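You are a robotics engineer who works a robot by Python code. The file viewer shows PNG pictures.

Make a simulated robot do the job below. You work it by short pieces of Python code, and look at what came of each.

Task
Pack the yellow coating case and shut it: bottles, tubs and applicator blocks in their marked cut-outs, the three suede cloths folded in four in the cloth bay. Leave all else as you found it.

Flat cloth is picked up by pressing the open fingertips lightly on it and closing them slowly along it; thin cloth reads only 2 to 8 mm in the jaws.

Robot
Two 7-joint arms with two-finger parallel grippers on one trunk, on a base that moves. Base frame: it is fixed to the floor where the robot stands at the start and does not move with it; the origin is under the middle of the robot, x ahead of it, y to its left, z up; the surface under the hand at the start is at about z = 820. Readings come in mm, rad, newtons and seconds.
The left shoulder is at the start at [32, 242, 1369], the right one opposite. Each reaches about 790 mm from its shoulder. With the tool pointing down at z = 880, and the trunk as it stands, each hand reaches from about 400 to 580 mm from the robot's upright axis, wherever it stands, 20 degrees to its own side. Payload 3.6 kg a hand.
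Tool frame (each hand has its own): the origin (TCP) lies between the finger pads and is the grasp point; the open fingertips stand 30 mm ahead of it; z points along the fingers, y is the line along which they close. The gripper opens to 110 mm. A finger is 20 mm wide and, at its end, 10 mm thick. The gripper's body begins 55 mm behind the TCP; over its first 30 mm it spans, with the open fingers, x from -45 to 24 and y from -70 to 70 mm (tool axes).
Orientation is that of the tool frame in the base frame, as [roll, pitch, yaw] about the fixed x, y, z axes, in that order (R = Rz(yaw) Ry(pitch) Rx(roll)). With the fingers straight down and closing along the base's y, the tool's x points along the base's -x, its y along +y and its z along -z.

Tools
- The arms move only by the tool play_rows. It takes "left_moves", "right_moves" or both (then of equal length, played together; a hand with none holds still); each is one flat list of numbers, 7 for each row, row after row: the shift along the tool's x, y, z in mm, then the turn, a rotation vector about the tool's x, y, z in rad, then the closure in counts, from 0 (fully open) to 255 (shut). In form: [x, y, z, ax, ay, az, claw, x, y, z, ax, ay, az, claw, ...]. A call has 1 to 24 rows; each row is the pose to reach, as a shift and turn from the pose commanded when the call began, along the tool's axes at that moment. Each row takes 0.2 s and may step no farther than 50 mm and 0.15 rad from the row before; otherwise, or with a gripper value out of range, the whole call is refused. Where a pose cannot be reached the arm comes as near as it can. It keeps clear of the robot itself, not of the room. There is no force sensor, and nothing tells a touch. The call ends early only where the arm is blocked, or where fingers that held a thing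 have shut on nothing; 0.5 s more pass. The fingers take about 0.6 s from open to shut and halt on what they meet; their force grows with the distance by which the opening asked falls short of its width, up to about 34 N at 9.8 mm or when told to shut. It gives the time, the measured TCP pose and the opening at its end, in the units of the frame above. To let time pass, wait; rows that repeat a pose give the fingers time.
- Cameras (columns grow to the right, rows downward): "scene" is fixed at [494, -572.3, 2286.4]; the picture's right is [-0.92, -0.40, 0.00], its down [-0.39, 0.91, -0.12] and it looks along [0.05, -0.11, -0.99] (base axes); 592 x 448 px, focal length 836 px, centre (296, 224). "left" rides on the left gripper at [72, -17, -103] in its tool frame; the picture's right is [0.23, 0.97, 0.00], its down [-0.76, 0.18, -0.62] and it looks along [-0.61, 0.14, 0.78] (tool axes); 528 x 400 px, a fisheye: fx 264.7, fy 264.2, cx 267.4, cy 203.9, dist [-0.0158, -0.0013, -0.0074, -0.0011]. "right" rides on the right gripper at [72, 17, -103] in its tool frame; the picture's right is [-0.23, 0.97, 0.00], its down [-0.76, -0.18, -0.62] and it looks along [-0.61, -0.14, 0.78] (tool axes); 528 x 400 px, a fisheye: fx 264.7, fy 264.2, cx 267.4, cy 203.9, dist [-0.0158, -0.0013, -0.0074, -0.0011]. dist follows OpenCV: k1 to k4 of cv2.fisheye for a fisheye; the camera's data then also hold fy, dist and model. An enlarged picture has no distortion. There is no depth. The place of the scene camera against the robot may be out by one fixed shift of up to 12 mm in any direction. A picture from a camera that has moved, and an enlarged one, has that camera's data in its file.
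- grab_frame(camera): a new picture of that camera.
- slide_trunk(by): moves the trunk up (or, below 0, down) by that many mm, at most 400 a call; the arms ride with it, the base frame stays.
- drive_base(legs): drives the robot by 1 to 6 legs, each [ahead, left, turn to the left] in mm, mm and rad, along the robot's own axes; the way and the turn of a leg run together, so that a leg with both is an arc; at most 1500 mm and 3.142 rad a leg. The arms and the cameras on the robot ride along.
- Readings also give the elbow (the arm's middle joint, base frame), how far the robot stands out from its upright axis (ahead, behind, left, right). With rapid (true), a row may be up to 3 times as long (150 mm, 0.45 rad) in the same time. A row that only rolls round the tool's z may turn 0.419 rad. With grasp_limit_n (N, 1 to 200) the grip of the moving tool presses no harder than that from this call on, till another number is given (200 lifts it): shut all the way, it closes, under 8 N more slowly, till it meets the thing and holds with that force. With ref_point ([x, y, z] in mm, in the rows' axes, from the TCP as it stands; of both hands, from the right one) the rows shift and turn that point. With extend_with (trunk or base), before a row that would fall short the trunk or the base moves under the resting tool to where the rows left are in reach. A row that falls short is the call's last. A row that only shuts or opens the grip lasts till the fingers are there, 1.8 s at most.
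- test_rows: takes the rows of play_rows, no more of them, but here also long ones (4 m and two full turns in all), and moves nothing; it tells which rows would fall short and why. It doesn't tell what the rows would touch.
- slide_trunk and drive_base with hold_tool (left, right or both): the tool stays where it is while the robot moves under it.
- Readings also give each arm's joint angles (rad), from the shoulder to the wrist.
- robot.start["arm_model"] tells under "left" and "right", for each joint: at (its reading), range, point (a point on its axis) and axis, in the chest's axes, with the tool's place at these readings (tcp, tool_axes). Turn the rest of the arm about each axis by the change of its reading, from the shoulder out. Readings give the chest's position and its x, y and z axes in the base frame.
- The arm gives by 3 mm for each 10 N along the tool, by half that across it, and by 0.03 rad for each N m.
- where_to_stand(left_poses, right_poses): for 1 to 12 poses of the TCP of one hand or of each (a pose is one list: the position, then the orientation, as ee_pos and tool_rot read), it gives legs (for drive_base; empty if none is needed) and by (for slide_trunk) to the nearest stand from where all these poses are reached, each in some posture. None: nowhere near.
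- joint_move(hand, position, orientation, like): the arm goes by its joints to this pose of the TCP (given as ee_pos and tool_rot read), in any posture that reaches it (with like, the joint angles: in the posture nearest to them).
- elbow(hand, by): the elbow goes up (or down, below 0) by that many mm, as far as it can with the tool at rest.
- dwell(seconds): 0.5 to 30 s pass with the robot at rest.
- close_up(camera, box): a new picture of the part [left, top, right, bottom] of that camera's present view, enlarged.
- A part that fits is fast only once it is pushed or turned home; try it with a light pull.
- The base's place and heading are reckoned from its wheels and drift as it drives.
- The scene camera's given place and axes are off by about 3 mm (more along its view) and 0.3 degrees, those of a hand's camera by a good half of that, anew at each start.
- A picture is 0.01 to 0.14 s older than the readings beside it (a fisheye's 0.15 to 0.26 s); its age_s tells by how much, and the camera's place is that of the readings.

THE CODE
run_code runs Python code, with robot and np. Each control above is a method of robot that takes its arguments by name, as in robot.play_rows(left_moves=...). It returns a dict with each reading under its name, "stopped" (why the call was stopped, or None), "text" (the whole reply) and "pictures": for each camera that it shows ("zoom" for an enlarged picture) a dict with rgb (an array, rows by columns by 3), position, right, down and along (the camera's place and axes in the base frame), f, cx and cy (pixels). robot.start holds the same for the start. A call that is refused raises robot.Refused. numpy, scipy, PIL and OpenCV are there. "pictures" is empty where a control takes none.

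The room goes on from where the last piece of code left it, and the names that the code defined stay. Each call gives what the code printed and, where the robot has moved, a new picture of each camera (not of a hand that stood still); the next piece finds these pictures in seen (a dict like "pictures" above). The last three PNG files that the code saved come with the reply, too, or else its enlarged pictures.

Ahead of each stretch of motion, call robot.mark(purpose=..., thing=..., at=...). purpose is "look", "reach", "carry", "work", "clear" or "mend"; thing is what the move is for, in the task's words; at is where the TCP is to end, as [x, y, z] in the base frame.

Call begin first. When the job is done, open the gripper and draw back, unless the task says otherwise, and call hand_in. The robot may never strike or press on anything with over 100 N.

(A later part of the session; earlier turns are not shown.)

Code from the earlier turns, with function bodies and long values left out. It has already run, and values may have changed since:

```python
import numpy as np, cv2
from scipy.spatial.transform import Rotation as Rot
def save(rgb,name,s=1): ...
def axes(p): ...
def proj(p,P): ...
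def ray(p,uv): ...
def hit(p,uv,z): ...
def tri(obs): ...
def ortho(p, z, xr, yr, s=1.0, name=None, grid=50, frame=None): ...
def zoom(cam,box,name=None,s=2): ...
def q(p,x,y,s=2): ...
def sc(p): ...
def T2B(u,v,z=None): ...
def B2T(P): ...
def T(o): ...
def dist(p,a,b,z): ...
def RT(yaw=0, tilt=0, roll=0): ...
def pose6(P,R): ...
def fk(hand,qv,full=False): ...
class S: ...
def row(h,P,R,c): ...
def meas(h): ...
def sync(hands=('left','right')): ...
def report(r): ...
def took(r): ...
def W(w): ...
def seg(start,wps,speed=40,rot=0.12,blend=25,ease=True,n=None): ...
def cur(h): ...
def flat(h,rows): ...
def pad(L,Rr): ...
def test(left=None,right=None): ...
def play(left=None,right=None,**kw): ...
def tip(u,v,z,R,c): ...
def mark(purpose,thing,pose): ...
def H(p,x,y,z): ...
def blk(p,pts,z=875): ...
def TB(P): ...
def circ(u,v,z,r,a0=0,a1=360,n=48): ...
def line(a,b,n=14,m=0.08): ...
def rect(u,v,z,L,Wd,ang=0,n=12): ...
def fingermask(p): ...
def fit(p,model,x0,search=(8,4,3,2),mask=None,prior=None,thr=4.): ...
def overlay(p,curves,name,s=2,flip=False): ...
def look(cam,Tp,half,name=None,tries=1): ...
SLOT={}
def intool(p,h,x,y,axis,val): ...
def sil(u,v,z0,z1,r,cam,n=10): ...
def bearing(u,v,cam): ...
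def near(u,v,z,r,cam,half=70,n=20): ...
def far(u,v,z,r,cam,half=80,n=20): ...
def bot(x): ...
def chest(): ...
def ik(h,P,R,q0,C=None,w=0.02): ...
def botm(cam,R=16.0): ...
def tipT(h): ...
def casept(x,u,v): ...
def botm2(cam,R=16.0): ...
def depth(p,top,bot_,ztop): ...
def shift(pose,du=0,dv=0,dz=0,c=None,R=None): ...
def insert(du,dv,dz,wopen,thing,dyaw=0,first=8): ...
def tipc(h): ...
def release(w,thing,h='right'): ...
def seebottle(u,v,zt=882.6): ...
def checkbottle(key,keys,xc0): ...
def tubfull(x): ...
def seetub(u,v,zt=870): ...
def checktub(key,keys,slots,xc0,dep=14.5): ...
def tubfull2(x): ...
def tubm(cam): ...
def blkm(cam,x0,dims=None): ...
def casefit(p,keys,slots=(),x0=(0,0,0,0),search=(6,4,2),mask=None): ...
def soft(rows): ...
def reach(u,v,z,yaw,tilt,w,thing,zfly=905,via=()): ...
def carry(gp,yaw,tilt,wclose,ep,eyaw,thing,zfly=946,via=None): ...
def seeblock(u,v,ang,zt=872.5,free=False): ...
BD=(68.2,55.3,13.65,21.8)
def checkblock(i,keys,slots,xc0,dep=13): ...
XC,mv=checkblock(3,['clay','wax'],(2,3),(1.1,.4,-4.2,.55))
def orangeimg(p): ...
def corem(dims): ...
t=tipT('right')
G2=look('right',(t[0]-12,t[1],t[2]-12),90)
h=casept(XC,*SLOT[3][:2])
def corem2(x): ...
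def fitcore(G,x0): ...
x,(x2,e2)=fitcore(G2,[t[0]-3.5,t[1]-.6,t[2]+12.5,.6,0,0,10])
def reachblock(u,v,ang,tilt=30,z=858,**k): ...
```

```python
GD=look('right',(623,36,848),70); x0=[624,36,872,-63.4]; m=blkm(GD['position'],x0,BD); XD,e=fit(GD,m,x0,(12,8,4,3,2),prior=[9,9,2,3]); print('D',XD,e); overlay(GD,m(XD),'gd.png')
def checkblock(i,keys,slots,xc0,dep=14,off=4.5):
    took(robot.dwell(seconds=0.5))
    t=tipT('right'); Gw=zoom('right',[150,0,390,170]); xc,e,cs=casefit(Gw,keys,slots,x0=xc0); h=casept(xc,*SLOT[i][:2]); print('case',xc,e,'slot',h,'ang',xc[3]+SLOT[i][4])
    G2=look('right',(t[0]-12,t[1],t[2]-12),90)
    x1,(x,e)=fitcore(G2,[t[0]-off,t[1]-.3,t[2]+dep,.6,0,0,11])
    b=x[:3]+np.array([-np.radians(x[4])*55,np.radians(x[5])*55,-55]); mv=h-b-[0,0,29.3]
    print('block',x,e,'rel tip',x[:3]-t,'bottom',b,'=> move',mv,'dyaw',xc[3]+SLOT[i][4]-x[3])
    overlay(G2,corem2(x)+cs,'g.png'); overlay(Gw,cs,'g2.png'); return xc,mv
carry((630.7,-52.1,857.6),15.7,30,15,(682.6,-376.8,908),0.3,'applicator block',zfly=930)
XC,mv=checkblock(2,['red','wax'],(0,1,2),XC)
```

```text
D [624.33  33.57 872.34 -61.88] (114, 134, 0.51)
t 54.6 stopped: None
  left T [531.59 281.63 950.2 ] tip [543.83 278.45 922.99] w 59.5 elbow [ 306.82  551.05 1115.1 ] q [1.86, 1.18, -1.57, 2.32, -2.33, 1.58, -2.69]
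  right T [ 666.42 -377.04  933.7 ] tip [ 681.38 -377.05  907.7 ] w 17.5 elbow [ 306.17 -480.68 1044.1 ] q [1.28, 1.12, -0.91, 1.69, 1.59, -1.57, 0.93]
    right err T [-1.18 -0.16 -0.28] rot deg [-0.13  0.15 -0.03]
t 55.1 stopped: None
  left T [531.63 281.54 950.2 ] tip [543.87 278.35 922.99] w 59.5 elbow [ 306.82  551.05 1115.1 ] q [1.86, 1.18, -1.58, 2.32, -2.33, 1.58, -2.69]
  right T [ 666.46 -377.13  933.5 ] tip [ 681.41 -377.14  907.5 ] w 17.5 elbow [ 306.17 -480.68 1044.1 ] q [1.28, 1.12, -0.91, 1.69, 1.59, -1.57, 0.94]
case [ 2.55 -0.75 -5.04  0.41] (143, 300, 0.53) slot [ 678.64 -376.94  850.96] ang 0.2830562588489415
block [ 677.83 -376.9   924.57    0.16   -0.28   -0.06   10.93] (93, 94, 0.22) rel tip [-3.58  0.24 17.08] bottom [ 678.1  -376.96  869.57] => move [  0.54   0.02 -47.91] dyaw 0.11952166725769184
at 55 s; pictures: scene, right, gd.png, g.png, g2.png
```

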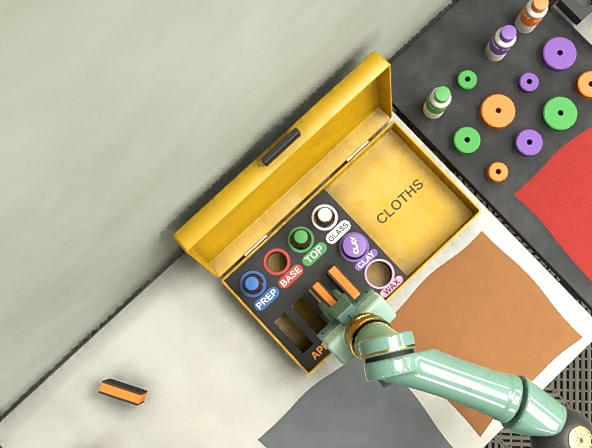

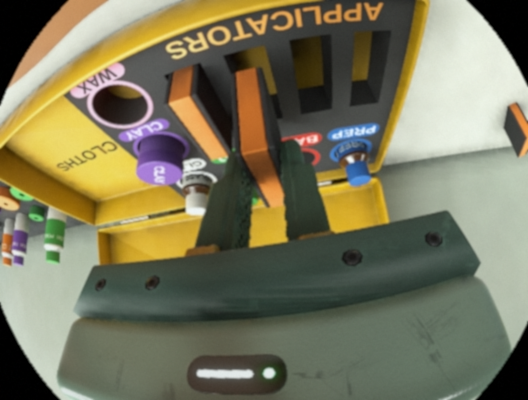

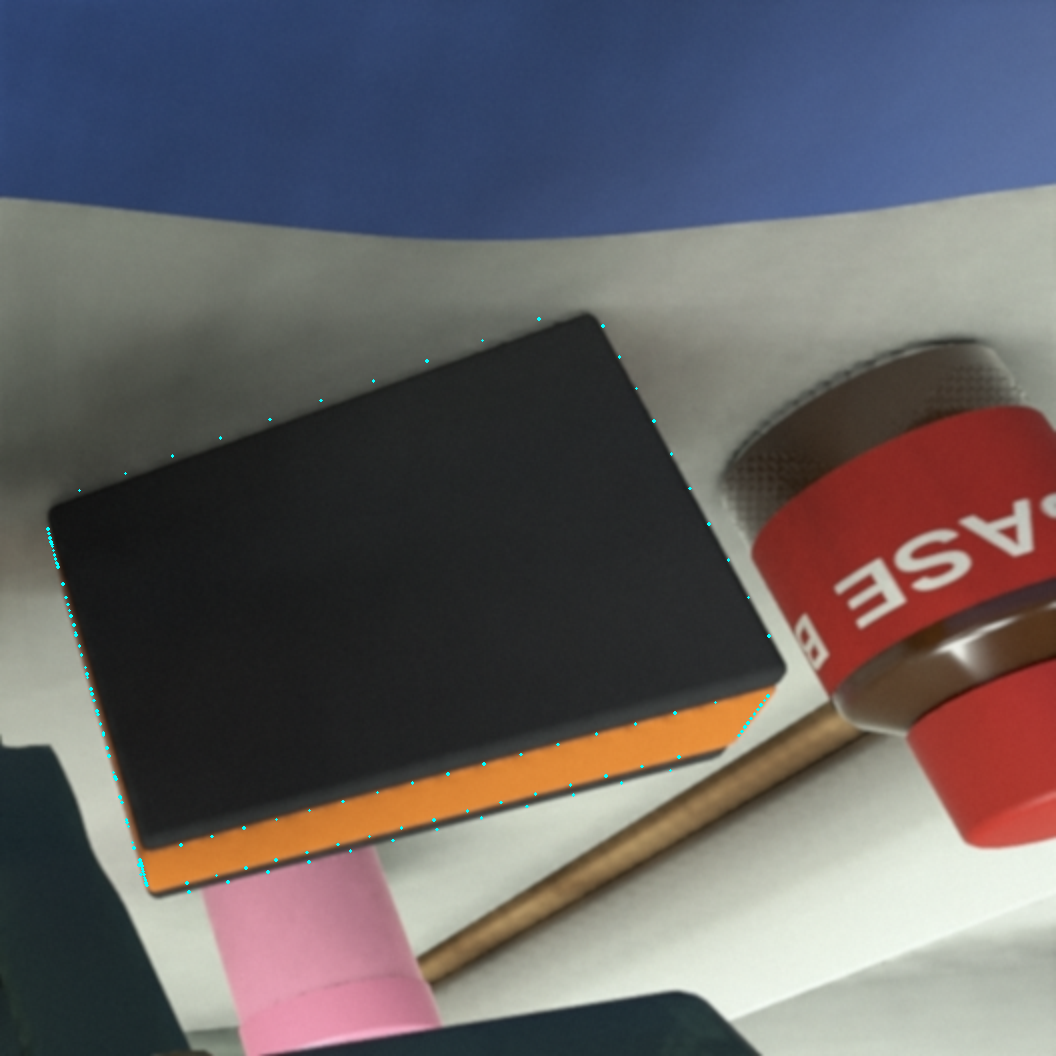

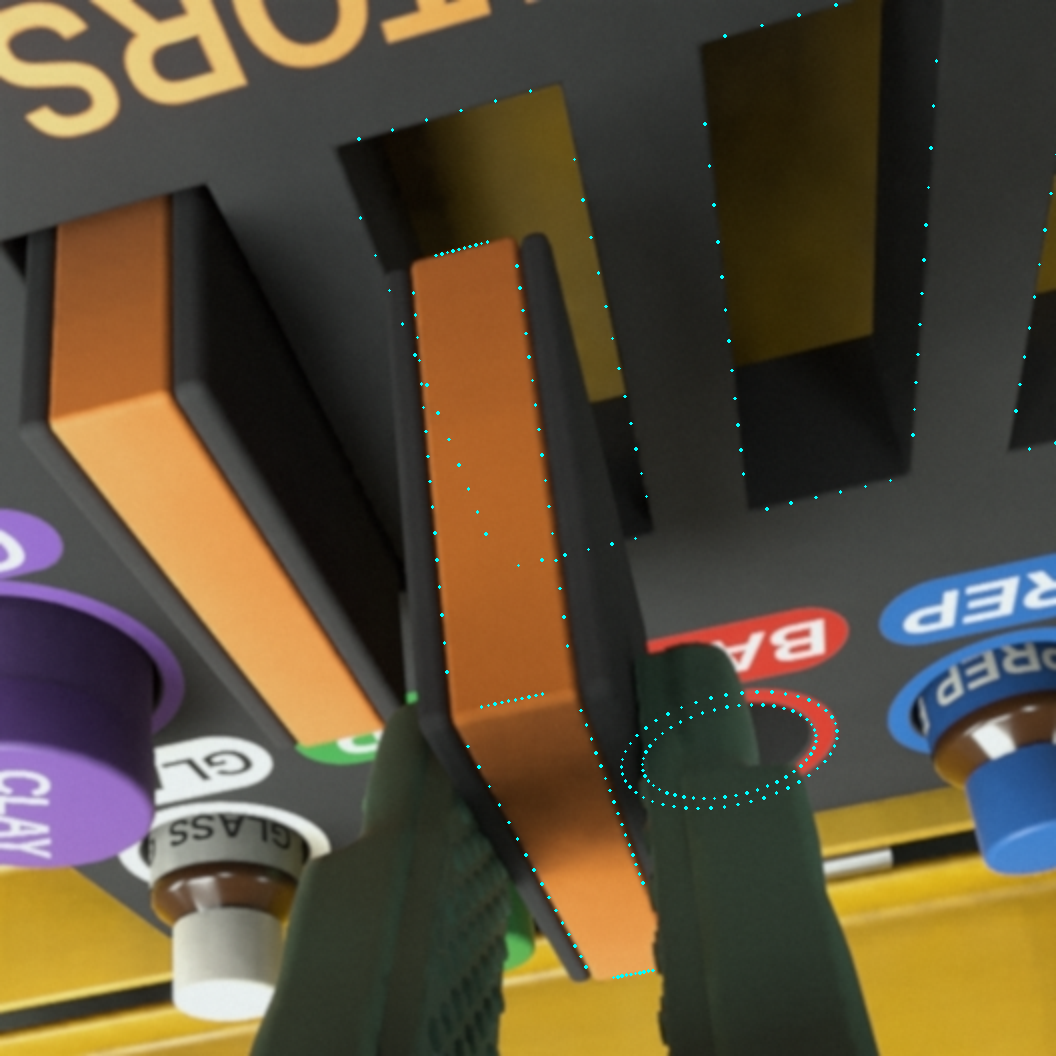

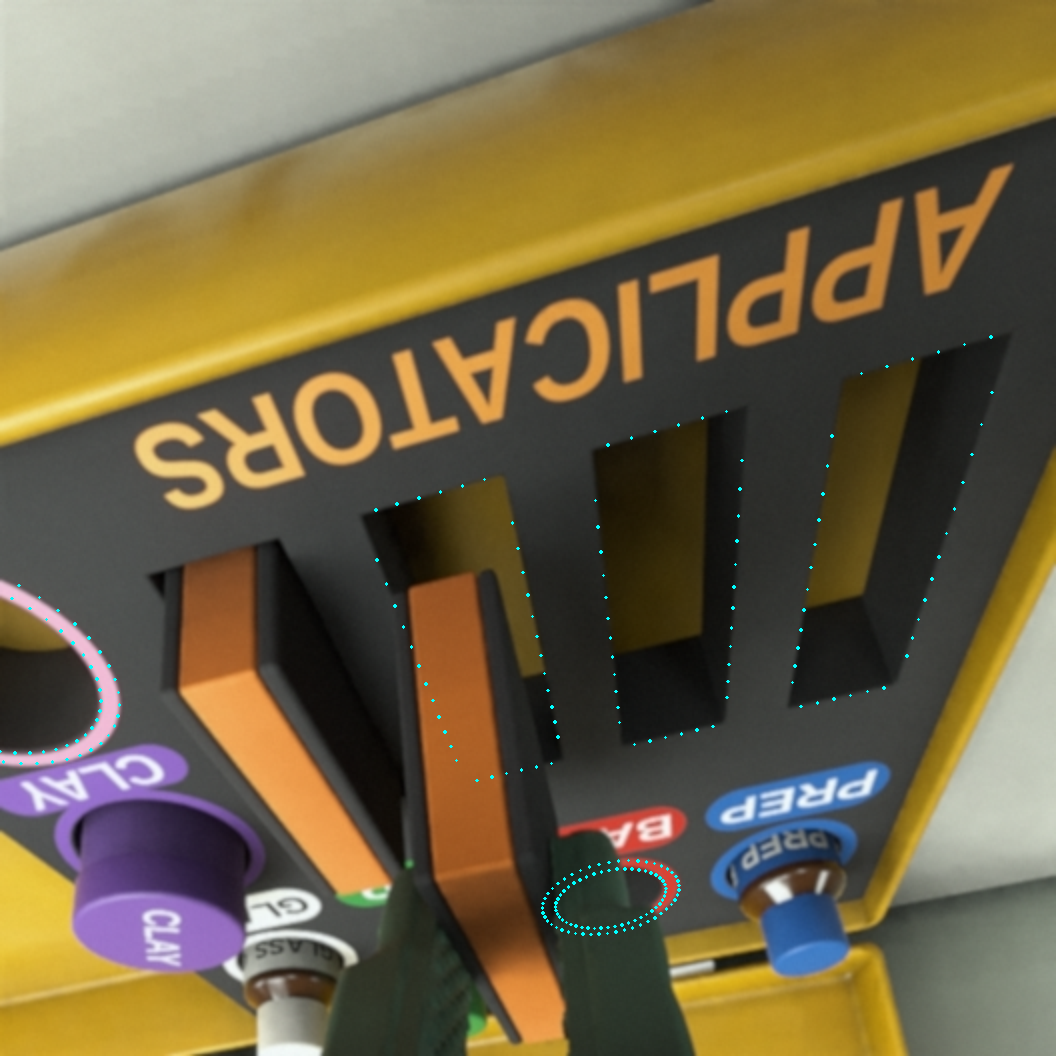

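```python
insert(0.6,0.1,-47.3,27,'applicator block',dyaw=0.1,first=8)
G=look('right',(670,-377,860),85,'g2.png')
```

```text
t 56.8 stopped: None
  left T [531.54 281.5  950.2 ] tip [543.77 278.31 922.99] w 59.5 elbow [ 306.82  551.05 1115.1 ] q [1.86, 1.18, -1.57, 2.32, -2.33, 1.58, -2.69]
  right T [ 666.77 -377.1   886.8 ] tip [ 681.73 -377.11  860.8 ] w 17.5 elbow [ 300.76 -478.78 1027.8 ] q [1.18, 1.11, -0.92, 1.67, 1.49, -1.44, 0.89]
    right err T [-0.29 -0.05  0.6 ] rot deg [-0.   0.  -0.1]
at 57 s; pictures: scene, right, g2.png
```

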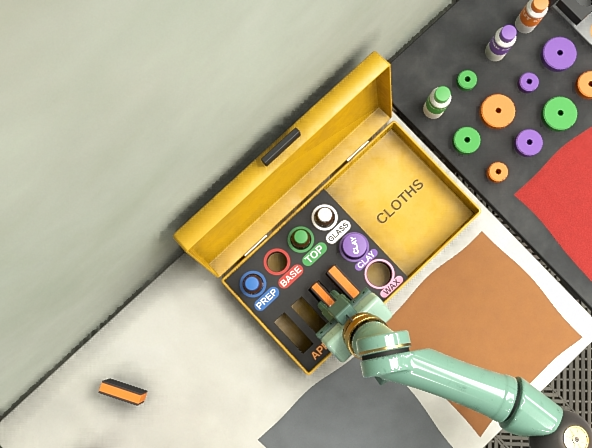

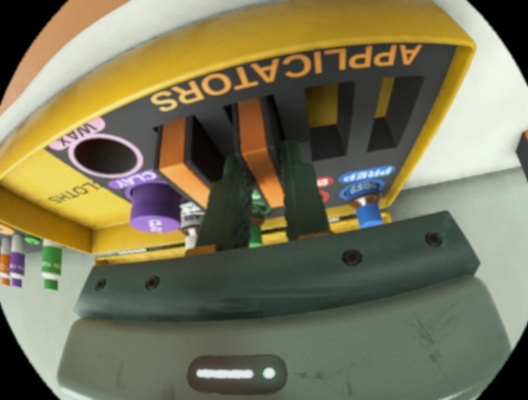

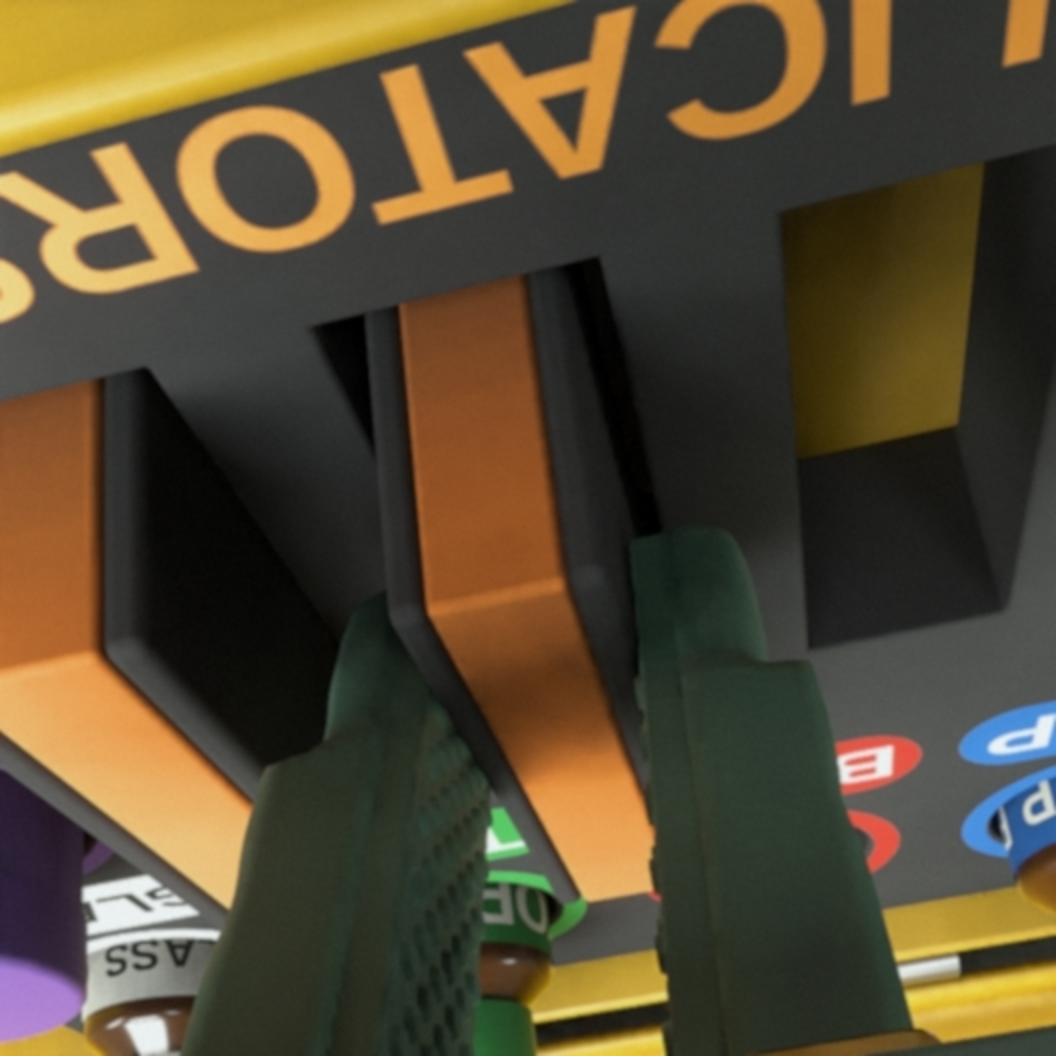

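```python
def reach(u,v,z,yaw,tilt,w,thing,zfly=905,via=(),check=False):
    sync(['right']); s=cur('right'); t=tipT('right'); R=RT(yaw,tilt); bz=B2T(-s[1][:,2]); bz=bz/bz[2]
    up=lambda d: tip(t[0]+bz[0]*d*0.5,t[1]+bz[1]*d*0.5,t[2]+d,s[1],s[2])
    a=np.radians(yaw); d=(zfly-z)*np.tan(np.radians(tilt))*0.5
    wps=[up(max(zfly-t[2],32))]+list(via)+[tip(u-d*np.cos(a),v-d*np.sin(a),zfly,R,W(w))]
    g=tip(u,v,z,R,W(w)); m=tip(u-d*np.cos(a)*.6,v-d*np.sin(a)*.6,z+(zfly-z)*.6,R,W(w))
    rows=[up(10),up(27)]+seg(up(27),wps+[m],speed=42,rot=0.125,blend=8,ease=False)
    rows+=[(m[0]*.4+g[0]*.6,R,g[2]),(m[0]*.07+g[0]*.93,R,g[2]),g]
    if check: return test(right=rows)
    mark('reach',thing,g); play(right=rows)
release(27,'applicator block')
xb_=reachblock(801.5,-17.5,29.4,zfly=906)
```

```text
t 57.4 stopped: None
  left T [531.63 281.54 950.2 ] tip [543.87 278.35 922.99] w 59.5 elbow [ 306.82  551.05 1115.1 ] q [1.86, 1.18, -1.58, 2.32, -2.33, 1.58, -2.69]
  right T [ 667.31 -377.09  887.  ] tip [ 682.27 -377.1   861.  ] w 27.5 elbow [ 301.9 -478.4 1028. ] q [1.18, 1.1, -0.92, 1.67, 1.49, -1.44, 0.89]
    right err T [ 0.25 -0.03  0.8 ] rot deg [-0.   0.  -0.1]
t 60.7 stopped: None
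  left T [531.63 281.54 950.2 ] tip [543.87 278.35 922.99] w 59.5 elbow [ 306.82  551.05 1115.1 ] q [1.86, 1.18, -1.58, 2.32, -2.33, 1.58, -2.69]
  right T [791.73 -23.23 884.5 ] tip [804.77 -15.74 858.54] w 41.5 elbow [ 462.45 -220.92 1023.  ] q [1.48, 0.12, -1.05, 0.88, 1.36, -1.41, 0.54]
    right err T [ 0.25 -0.08  0.52] rot deg [ 0.28 -0.05 -0.03]
block [801.78 -19.5  871.7   29.66] (93, 134, 0.28) tip [804.77 -15.74 858.54]
at 61 s; pictures: scene, right, g.png
```

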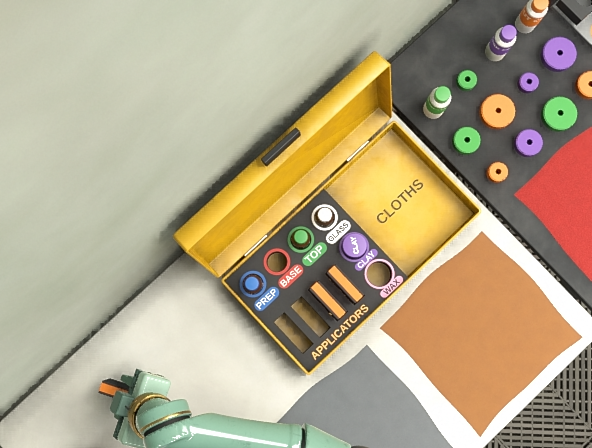

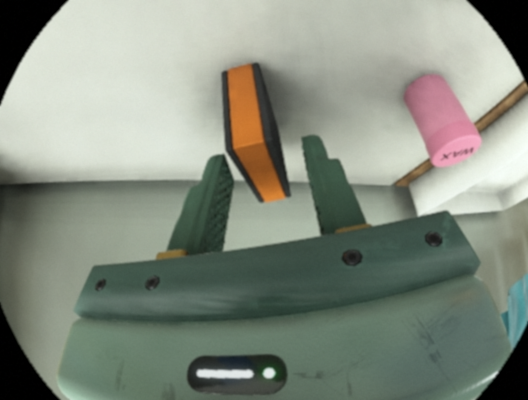

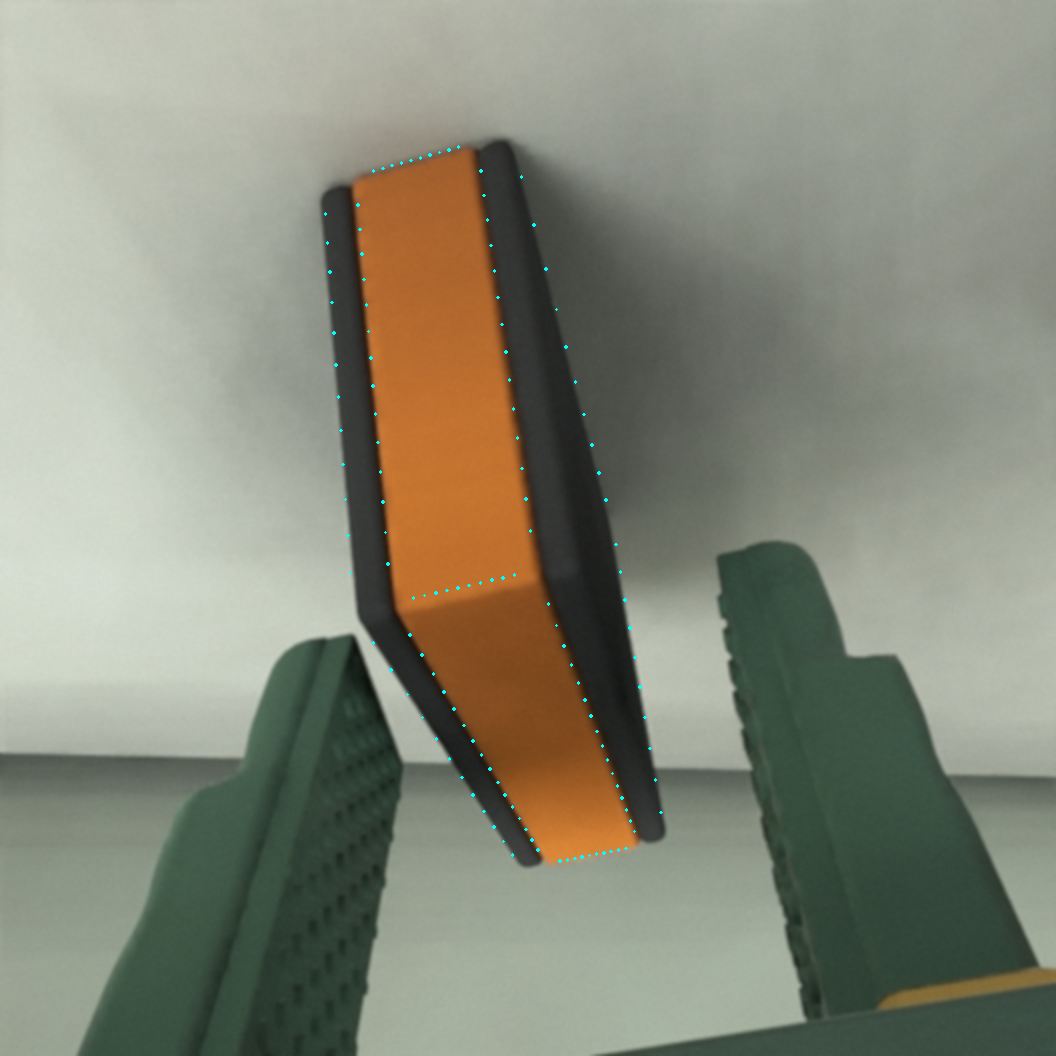

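```python
GW=look('right',(749,100,845),55); m=tubm(GW['position']); XW,e=fit(GW,m,[749.5,99,872],(16,10,5,3,2),thr=2); print('wax',XW,e); overlay(GW,m(XW),'gd.png')
carry((805.5,-17.1,858.6),29.6,30,15,(683,-337,908),0.3,'applicator block',zfly=930)
XC,mv=checkblock(1,['blue'],(0,1),XC)
```

```text
wax [752.85  99.81 869.6 ] (98, 118, 0.42)
t 64.2 stopped: None
  left T [531.63 281.54 950.2 ] tip [543.87 278.35 922.99] w 59.5 elbow [ 306.82  551.05 1115.1 ] q [1.86, 1.18, -1.57, 2.32, -2.33, 1.58, -2.69]
  right T [ 667.57 -337.06  934.5 ] tip [ 682.61 -337.03  908.54] w 17.5 elbow [ 322.   -469.44 1037.  ] q [1.29, 1.05, -0.92, 1.75, 1.56, -1.64, 1.07]
    right err T [-0.43  0.02  0.52] rot deg [-0.1  -0.04 -0.03]
t 64.7 stopped: None
  left T [531.63 281.54 950.1 ] tip [543.87 278.35 922.89] w 59.5 elbow [ 306.82  551.05 1115.1 ] q [1.86, 1.18, -1.58, 2.32, -2.33, 1.58, -2.69]
  right T [ 667.64 -336.71  934.5 ] tip [ 682.67 -336.66  908.54] w 17.5 elbow [ 322.   -469.44 1037.  ] q [1.29, 1.05, -0.92, 1.75, 1.56, -1.64, 1.07]
case [ 3.55 -0.52 -5.85  0.31] (108, 168, 0.26) slot [ 679.53 -336.67  850.15] ang 0.21904316744678992
block [ 677.61 -336.28  923.91    0.52   -0.13   -0.63   10.79] (93, 94, 0.24) rel tip [-5.07  0.38 15.37] bottom [ 677.73 -336.88  868.91] => move [  1.8    0.21 -48.06] dyaw -0.3051841390474363
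at 65 s; pictures: scene, right, gd.png, g.png, g2.png
```

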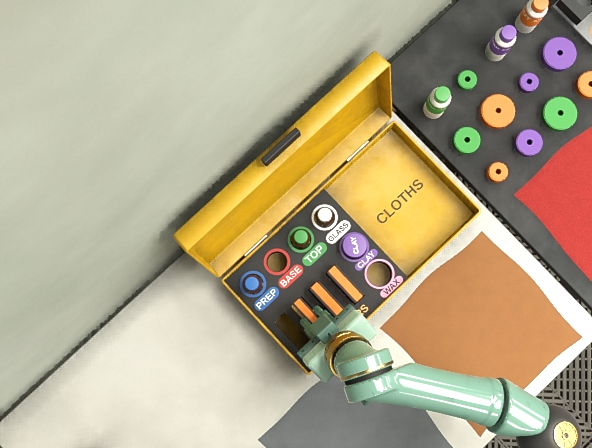

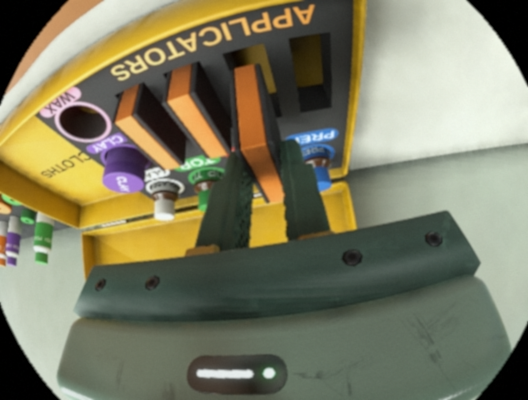

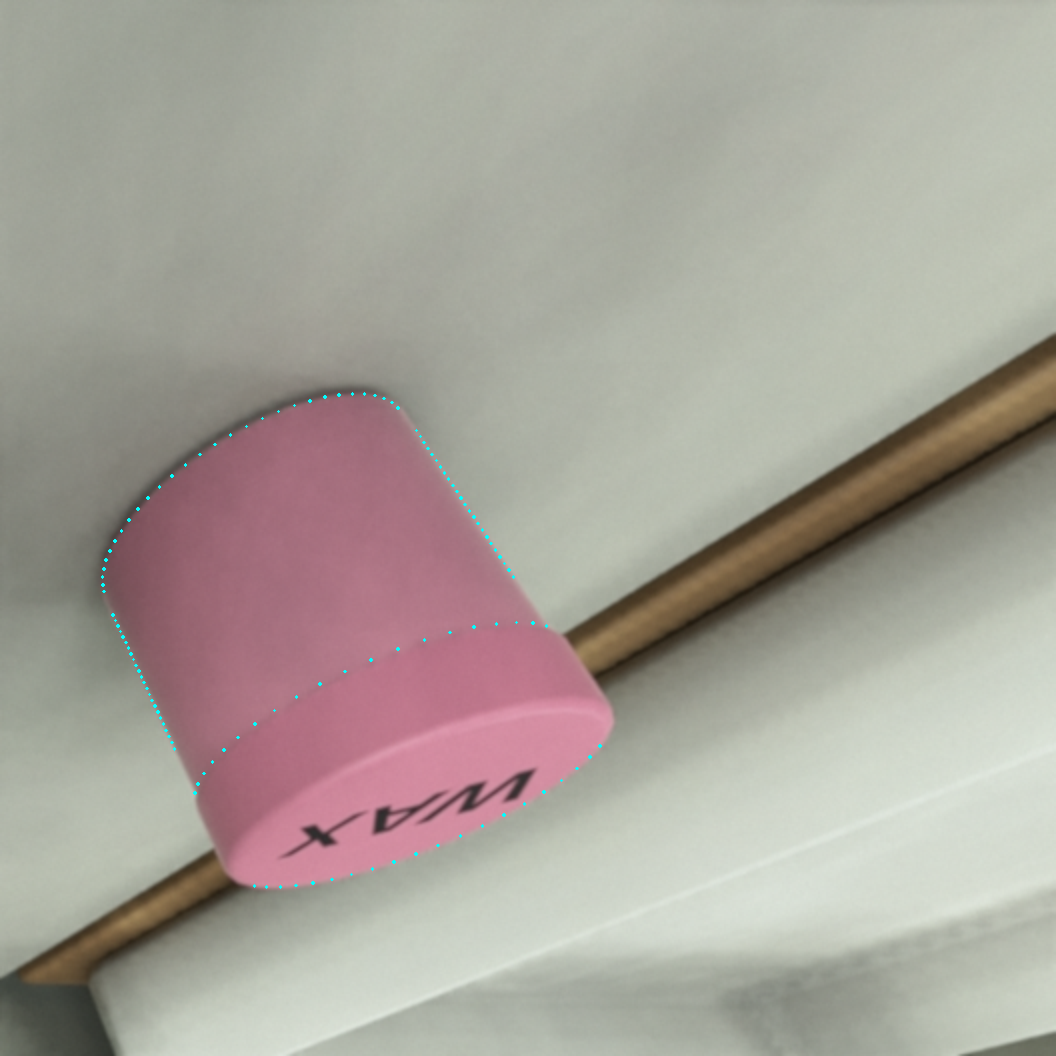

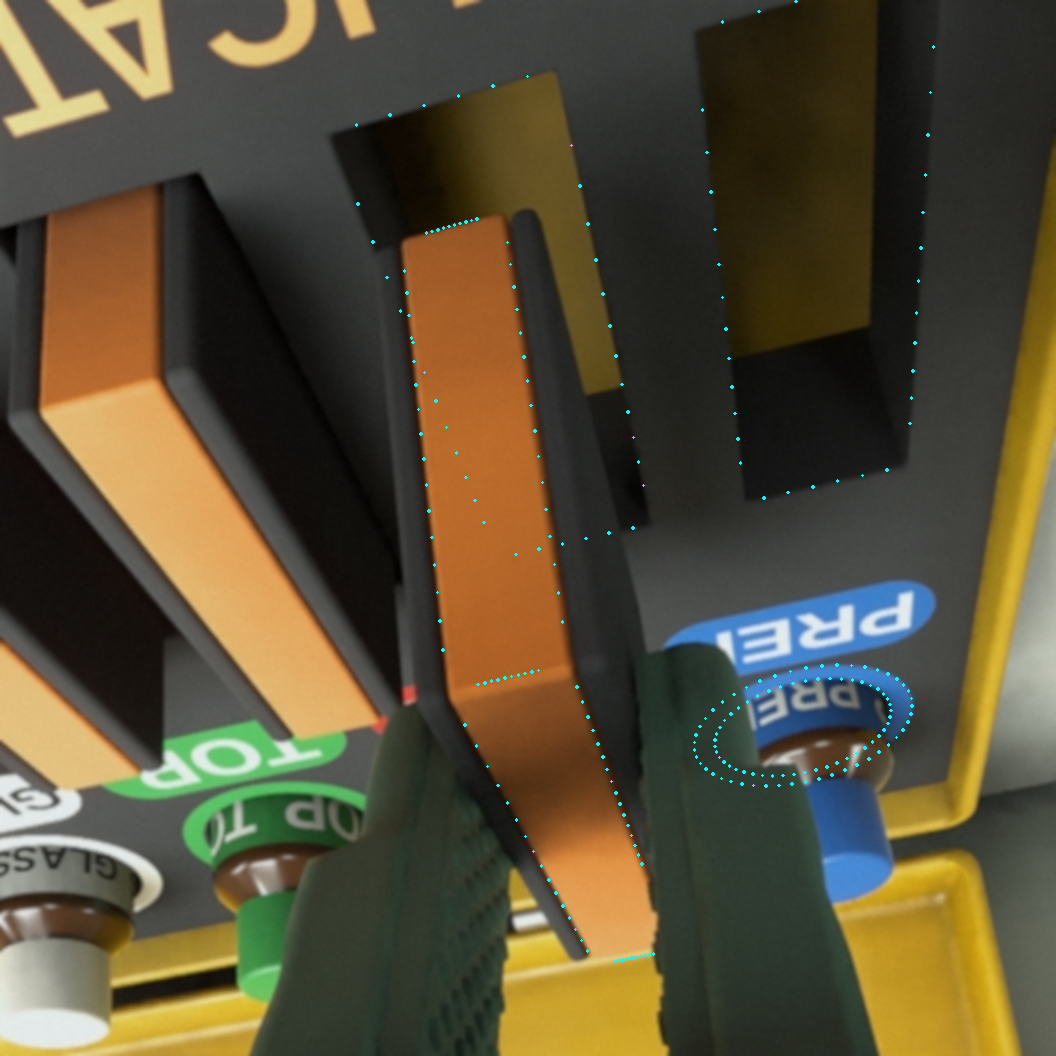

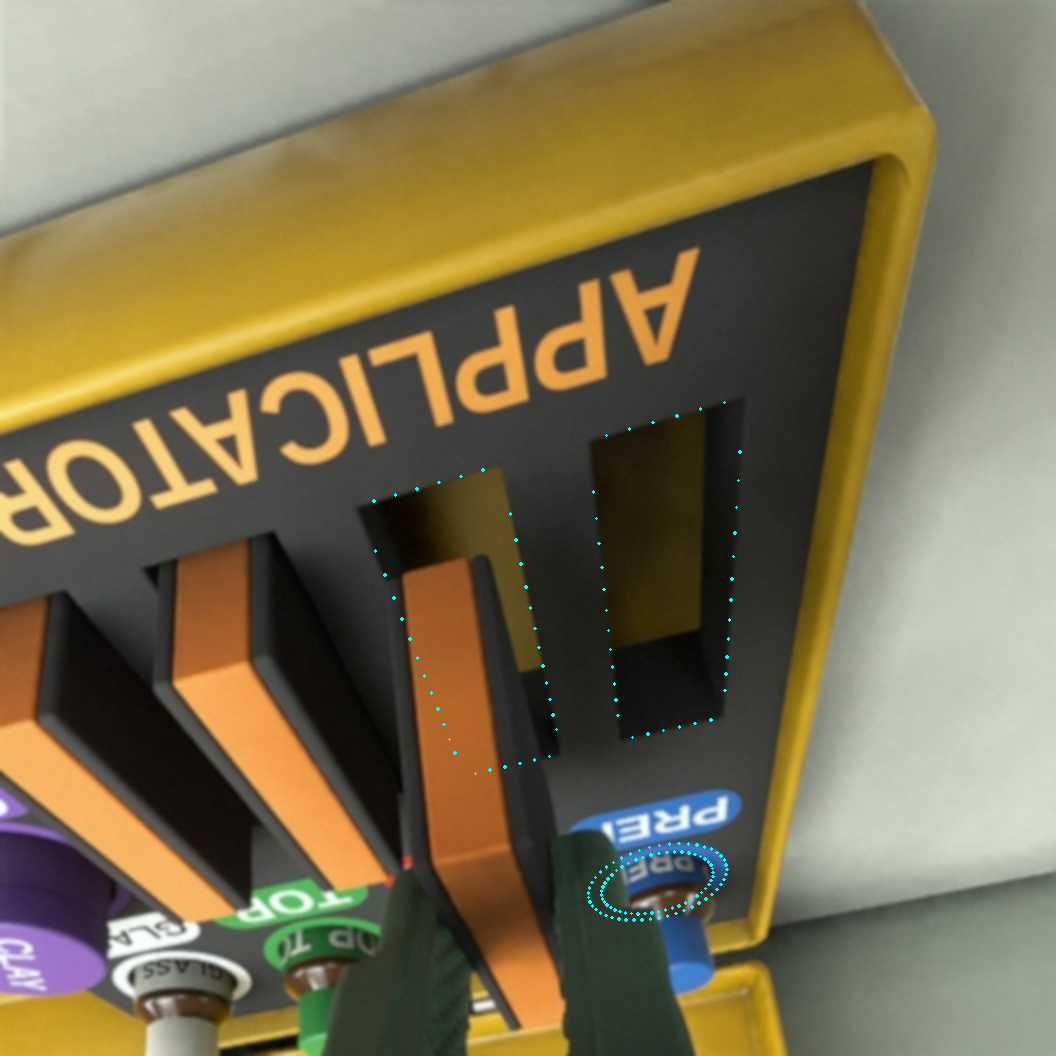

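```python
insert(1.4,0.2,-47.0,27,'applicator block',dyaw=-0.2,first=8)
G=look('right',(670,-337,860),85,'g2.png')
```

```text
t 66.3 stopped: None
  left T [531.16 281.88 950.5 ] tip [543.39 278.69 923.29] w 59.5 elbow [ 306.82  551.05 1115.1 ] q [1.86, 1.18, -1.57, 2.32, -2.33, 1.58, -2.69]
  right T [ 669.35 -336.4   889.2 ] tip [ 684.39 -336.35  863.24] w 17.2 elbow [ 317.6 -467.1 1020. ] q [1.19, 1.04, -0.93, 1.72, 1.45, -1.51, 1.02]
    right err T [0.32 0.06 1.7 ] rot deg [-0.   0.   0.2]
at 66 s; pictures: scene, right, g2.png
```

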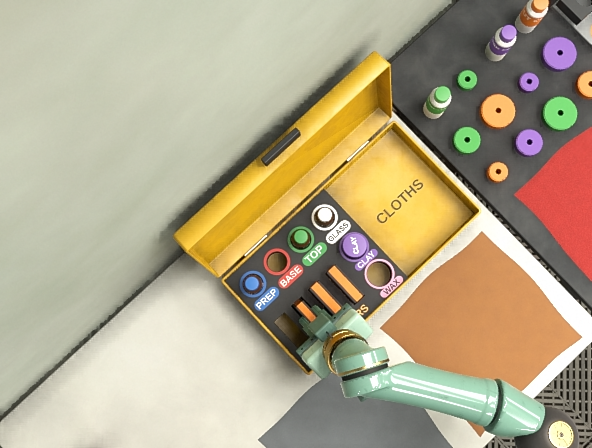

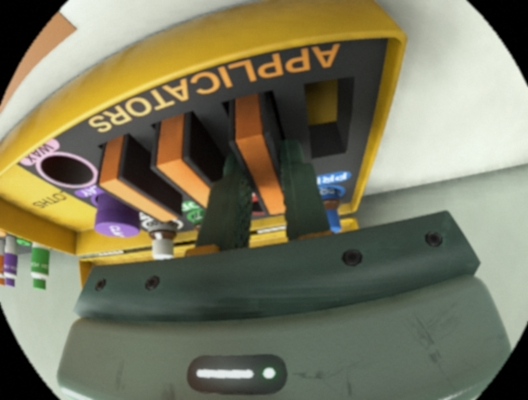

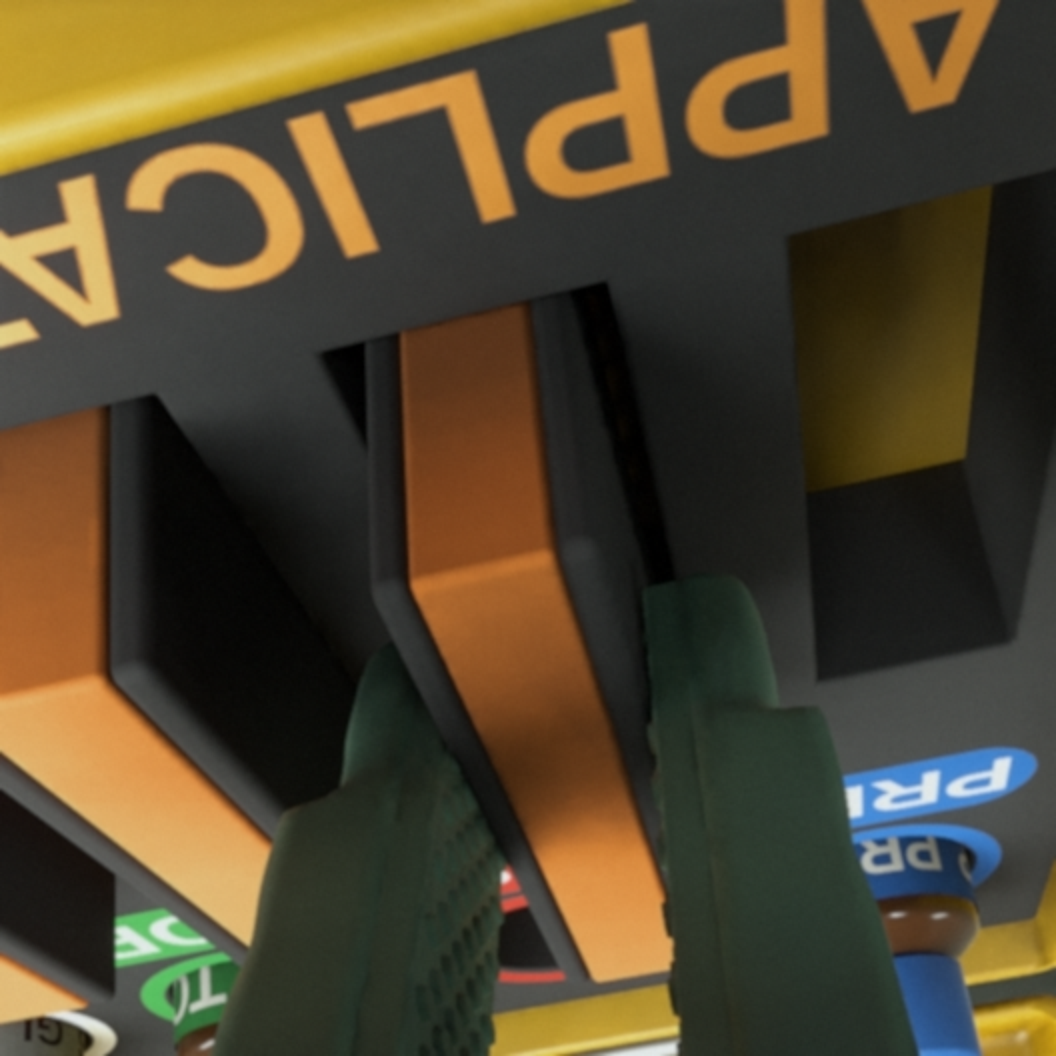

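```python
t=tipT('right')
for n,(x,y) in {'nearTopL':(412,585),'nearTopR':(553,551),'farL':(592,982)}.items(): print(n,[H(G,x,y,z) for z in (870,877,884,890)])
x1,(x,e)=fitcore(G,[t[0]-5,t[1],t[2]+15,.6,-5,0,11]); print(x1,x,e)
Zs=look('scene',(690,-337,870),40,'zs.png')
overlay(G,corem2(x),'g.png')
```

```text
nearTopL [array([ 650.55, -344.74,  870.  ]), array([ 641.2 , -342.32,  877.  ]), array([ 631.86, -339.9 ,  884.  ]), array([ 623.85, -337.83,  890.  ])]
nearTopR [array([ 650.11, -332.36,  870.  ]), array([ 640.8 , -331.15,  877.  ]), array([ 631.5 , -329.94,  884.  ]), array([ 623.53, -328.9 ,  890.  ])]
farL [array([ 757.46, -349.  ,  870.  ]), array([ 737.71, -346.17,  877.  ]), array([ 717.95, -343.34,  884.  ]), array([ 701.02, -340.91,  890.  ])]
[ 669.58 -335.76  885.13   -0.09   -6.63   -0.28   11.12] [ 669.01 -335.77  885.25   -0.11   -7.19   -0.46   10.34] (71, 94, 0.22)
at 66 s; pictures: zs.png, g.png
```

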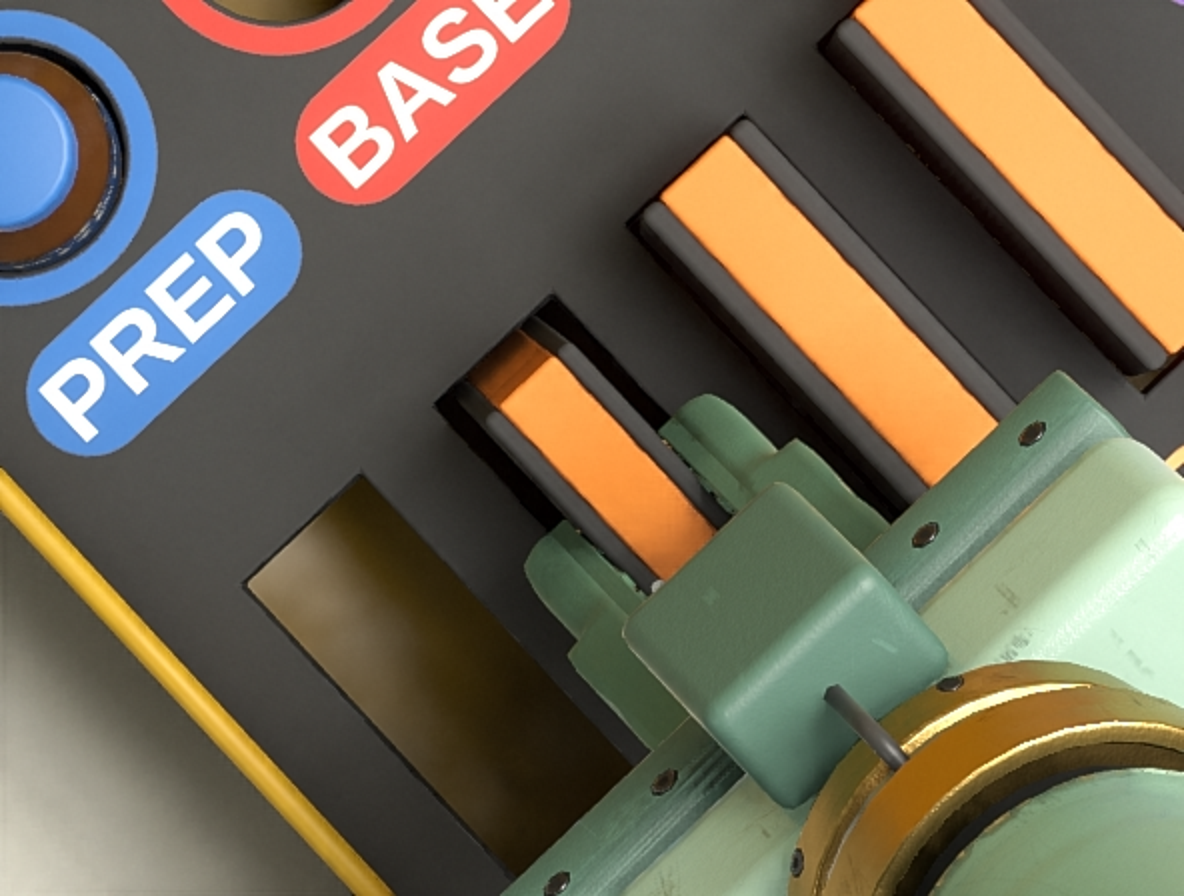

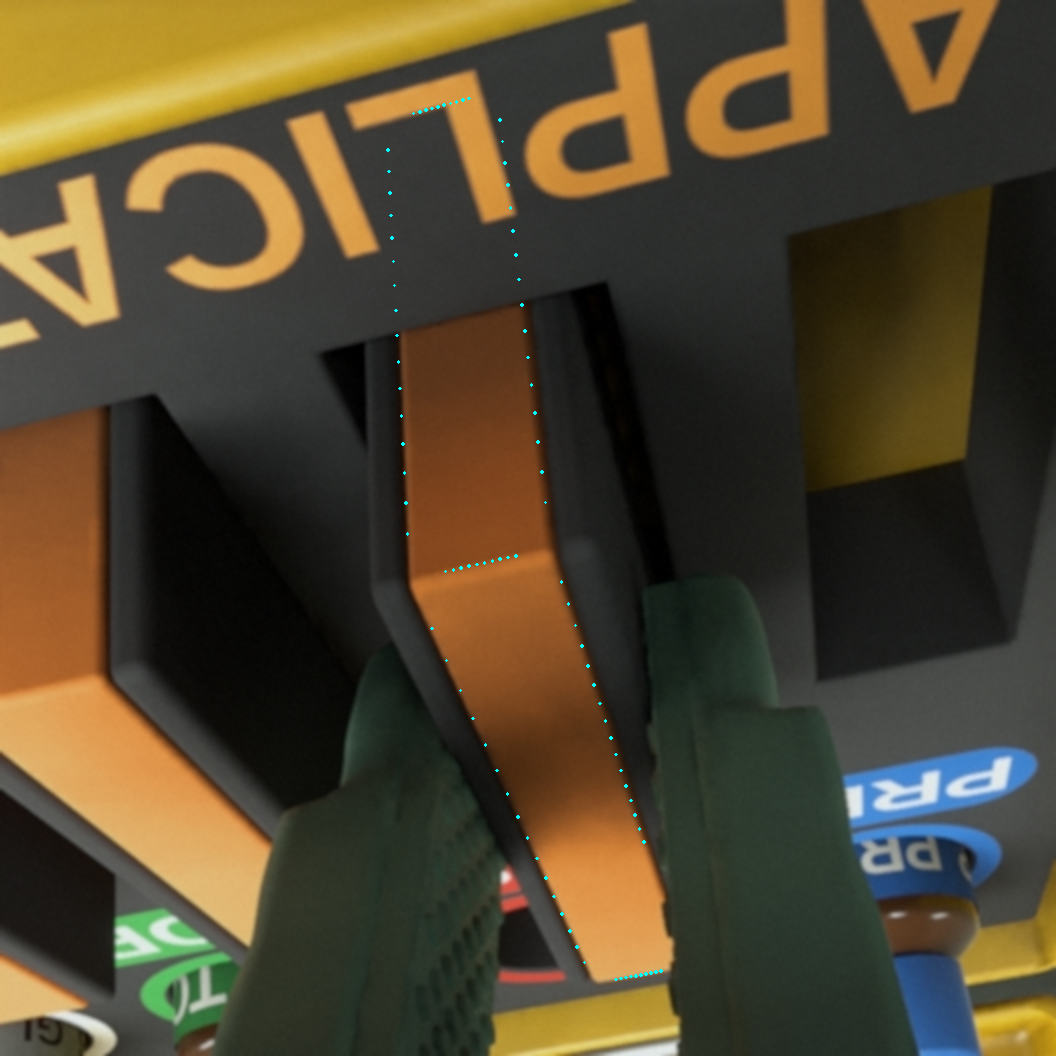

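```python
xs,e,cs=casefit(Zs,['blue'],(0,),x0=(0,0,0,0)); print('case in scene',xs,e)
xh,e,cs=casefit(G,[],(0,),x0=XC); print('case in hand',xh,e,casept(xh,*SLOT[1][:2]))
Gw=zoom('right',[170,20,400,210]); xh,e,cs=casefit(Gw,['blue'],(0,),x0=XC); print('case in hand',xh,e,casept(xh,*SLOT[1][:2])); overlay(Gw,cs,'g2.png')
off=casept(xh,*SLOT[1][:2])-np.array([*SLOT[1][:2],856]); Zh=dict(Zs); Zh['position']=Zs['position']+T2B(*off)
X,res=tri([q(Zh,526,380),q(G,631,974)]); Xf=B2T(X); print('far top',Xf,res)
for z in np.arange(872,884,2.):
    n=H(G,483,568,z); print(z,n,np.linalg.norm(n-Xf),np.degrees(np.arctan2(Xf[2]-n[2],Xf[0]-n[0])))
print('neighbour far top (scene)',H(Zh,694,168,877),' slot1 far edge',H(Zh,493,348,850.5))
```

```text
case in scene [-0.22 -0.    1.21 -0.09] (75, 132, 0.13)
case in hand [ 3.46 -0.2  -6.52  0.26] (29, 36, 0.2) [ 679.51 -336.29  849.48]
case in hand [ 3.07 -0.34 -6.32  0.16] (78, 132, 0.21) [ 679.23 -336.31  849.68]
far top [ 708.36 -336.68  887.26] [0.5655924916039586, 0.5655924916039573]
872.0 [ 647.67 -337.94  872.  ] 62.58822466778258 14.115183077617724
874.0 [ 645.01 -337.42  874.  ] 64.72780330219629 11.822362321941222
876.0 [ 642.35 -336.91  876.  ] 66.9688056910156 9.680012519446038
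878.0 [ 639.68 -336.39  878.  ] 69.30139329857987 7.679221258360313
880.0 [ 637.02 -335.87  880.  ] 71.71663023774951 5.8108281285077945
882.0 [ 634.35 -335.36  882.  ] 74.20644685121343 4.065713272668548
neighbour far top (scene) [ 714.39 -376.23  877.  ]  slot1 far edge [ 715.85 -336.39  850.5 ]
at 66 s; pictures: g2.png
```

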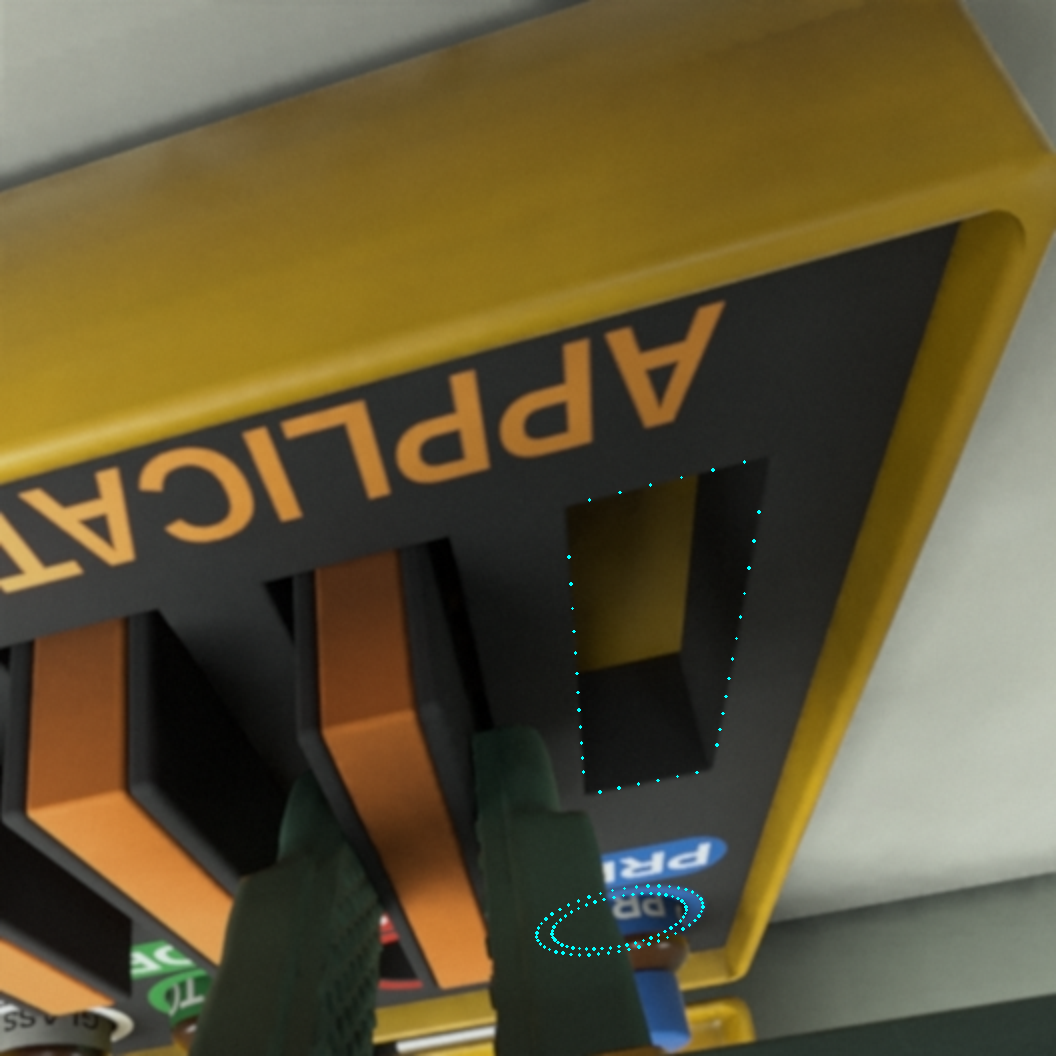

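```python
P,R=meas('right'); c=T2B(678.8,-336.5,855.0); ax=T2B(0,1,0); rows=[]
for f,dz in ((.3,0.5),(.65,0.5),(1,0),(1,-2.5),(1,-4.3)):
    M=Rot.from_rotvec(ax*np.radians(8.6*f)).as_matrix()
    rows.append((c+M@(P-c)+T2B(-0.2*f,0,dz),M@R,S.claw['right']))
print([B2T(r[0]+30*r[1][:,2]) for r in rows],B2T(rows[-1][1][:,2]))
mark('mend','applicator block',rows[-1]); play(right=rows)
G=look('right',(670,-337,860),85,'g2.png'); Zs=look('scene',(690,-337,870),40,'zs.png')
```

```text
[array([ 684.7 , -336.35,  863.48]), array([ 685.04, -336.35,  863.16]), array([ 685.36, -336.35,  862.31]), array([ 685.36, -336.35,  859.81]), array([ 685.36, -336.35,  858.01])] [ 0.37  0.   -0.93]
t 67.5 stopped: None
  left T [531.72 281.58 950.1 ] tip [543.96 278.39 922.89] w 59.5 elbow [ 306.82  551.05 1115.1 ] q [1.86, 1.18, -1.57, 2.32, -2.33, 1.58, -2.69]
  right T [ 674.8  -336.64  886.  ] tip [ 685.79 -336.56  858.08] w 17.5 elbow [ 341.11 -451.21 1022.9 ] q [1.28, 0.96, -0.96, 1.58, 1.61, -1.69, 1.02]
    right err T [ 0.43 -0.25  0.07] rot deg [ 0.05 -0.03 -0.01]
at 68 s; pictures: scene, right, g2.png, zs.png
```

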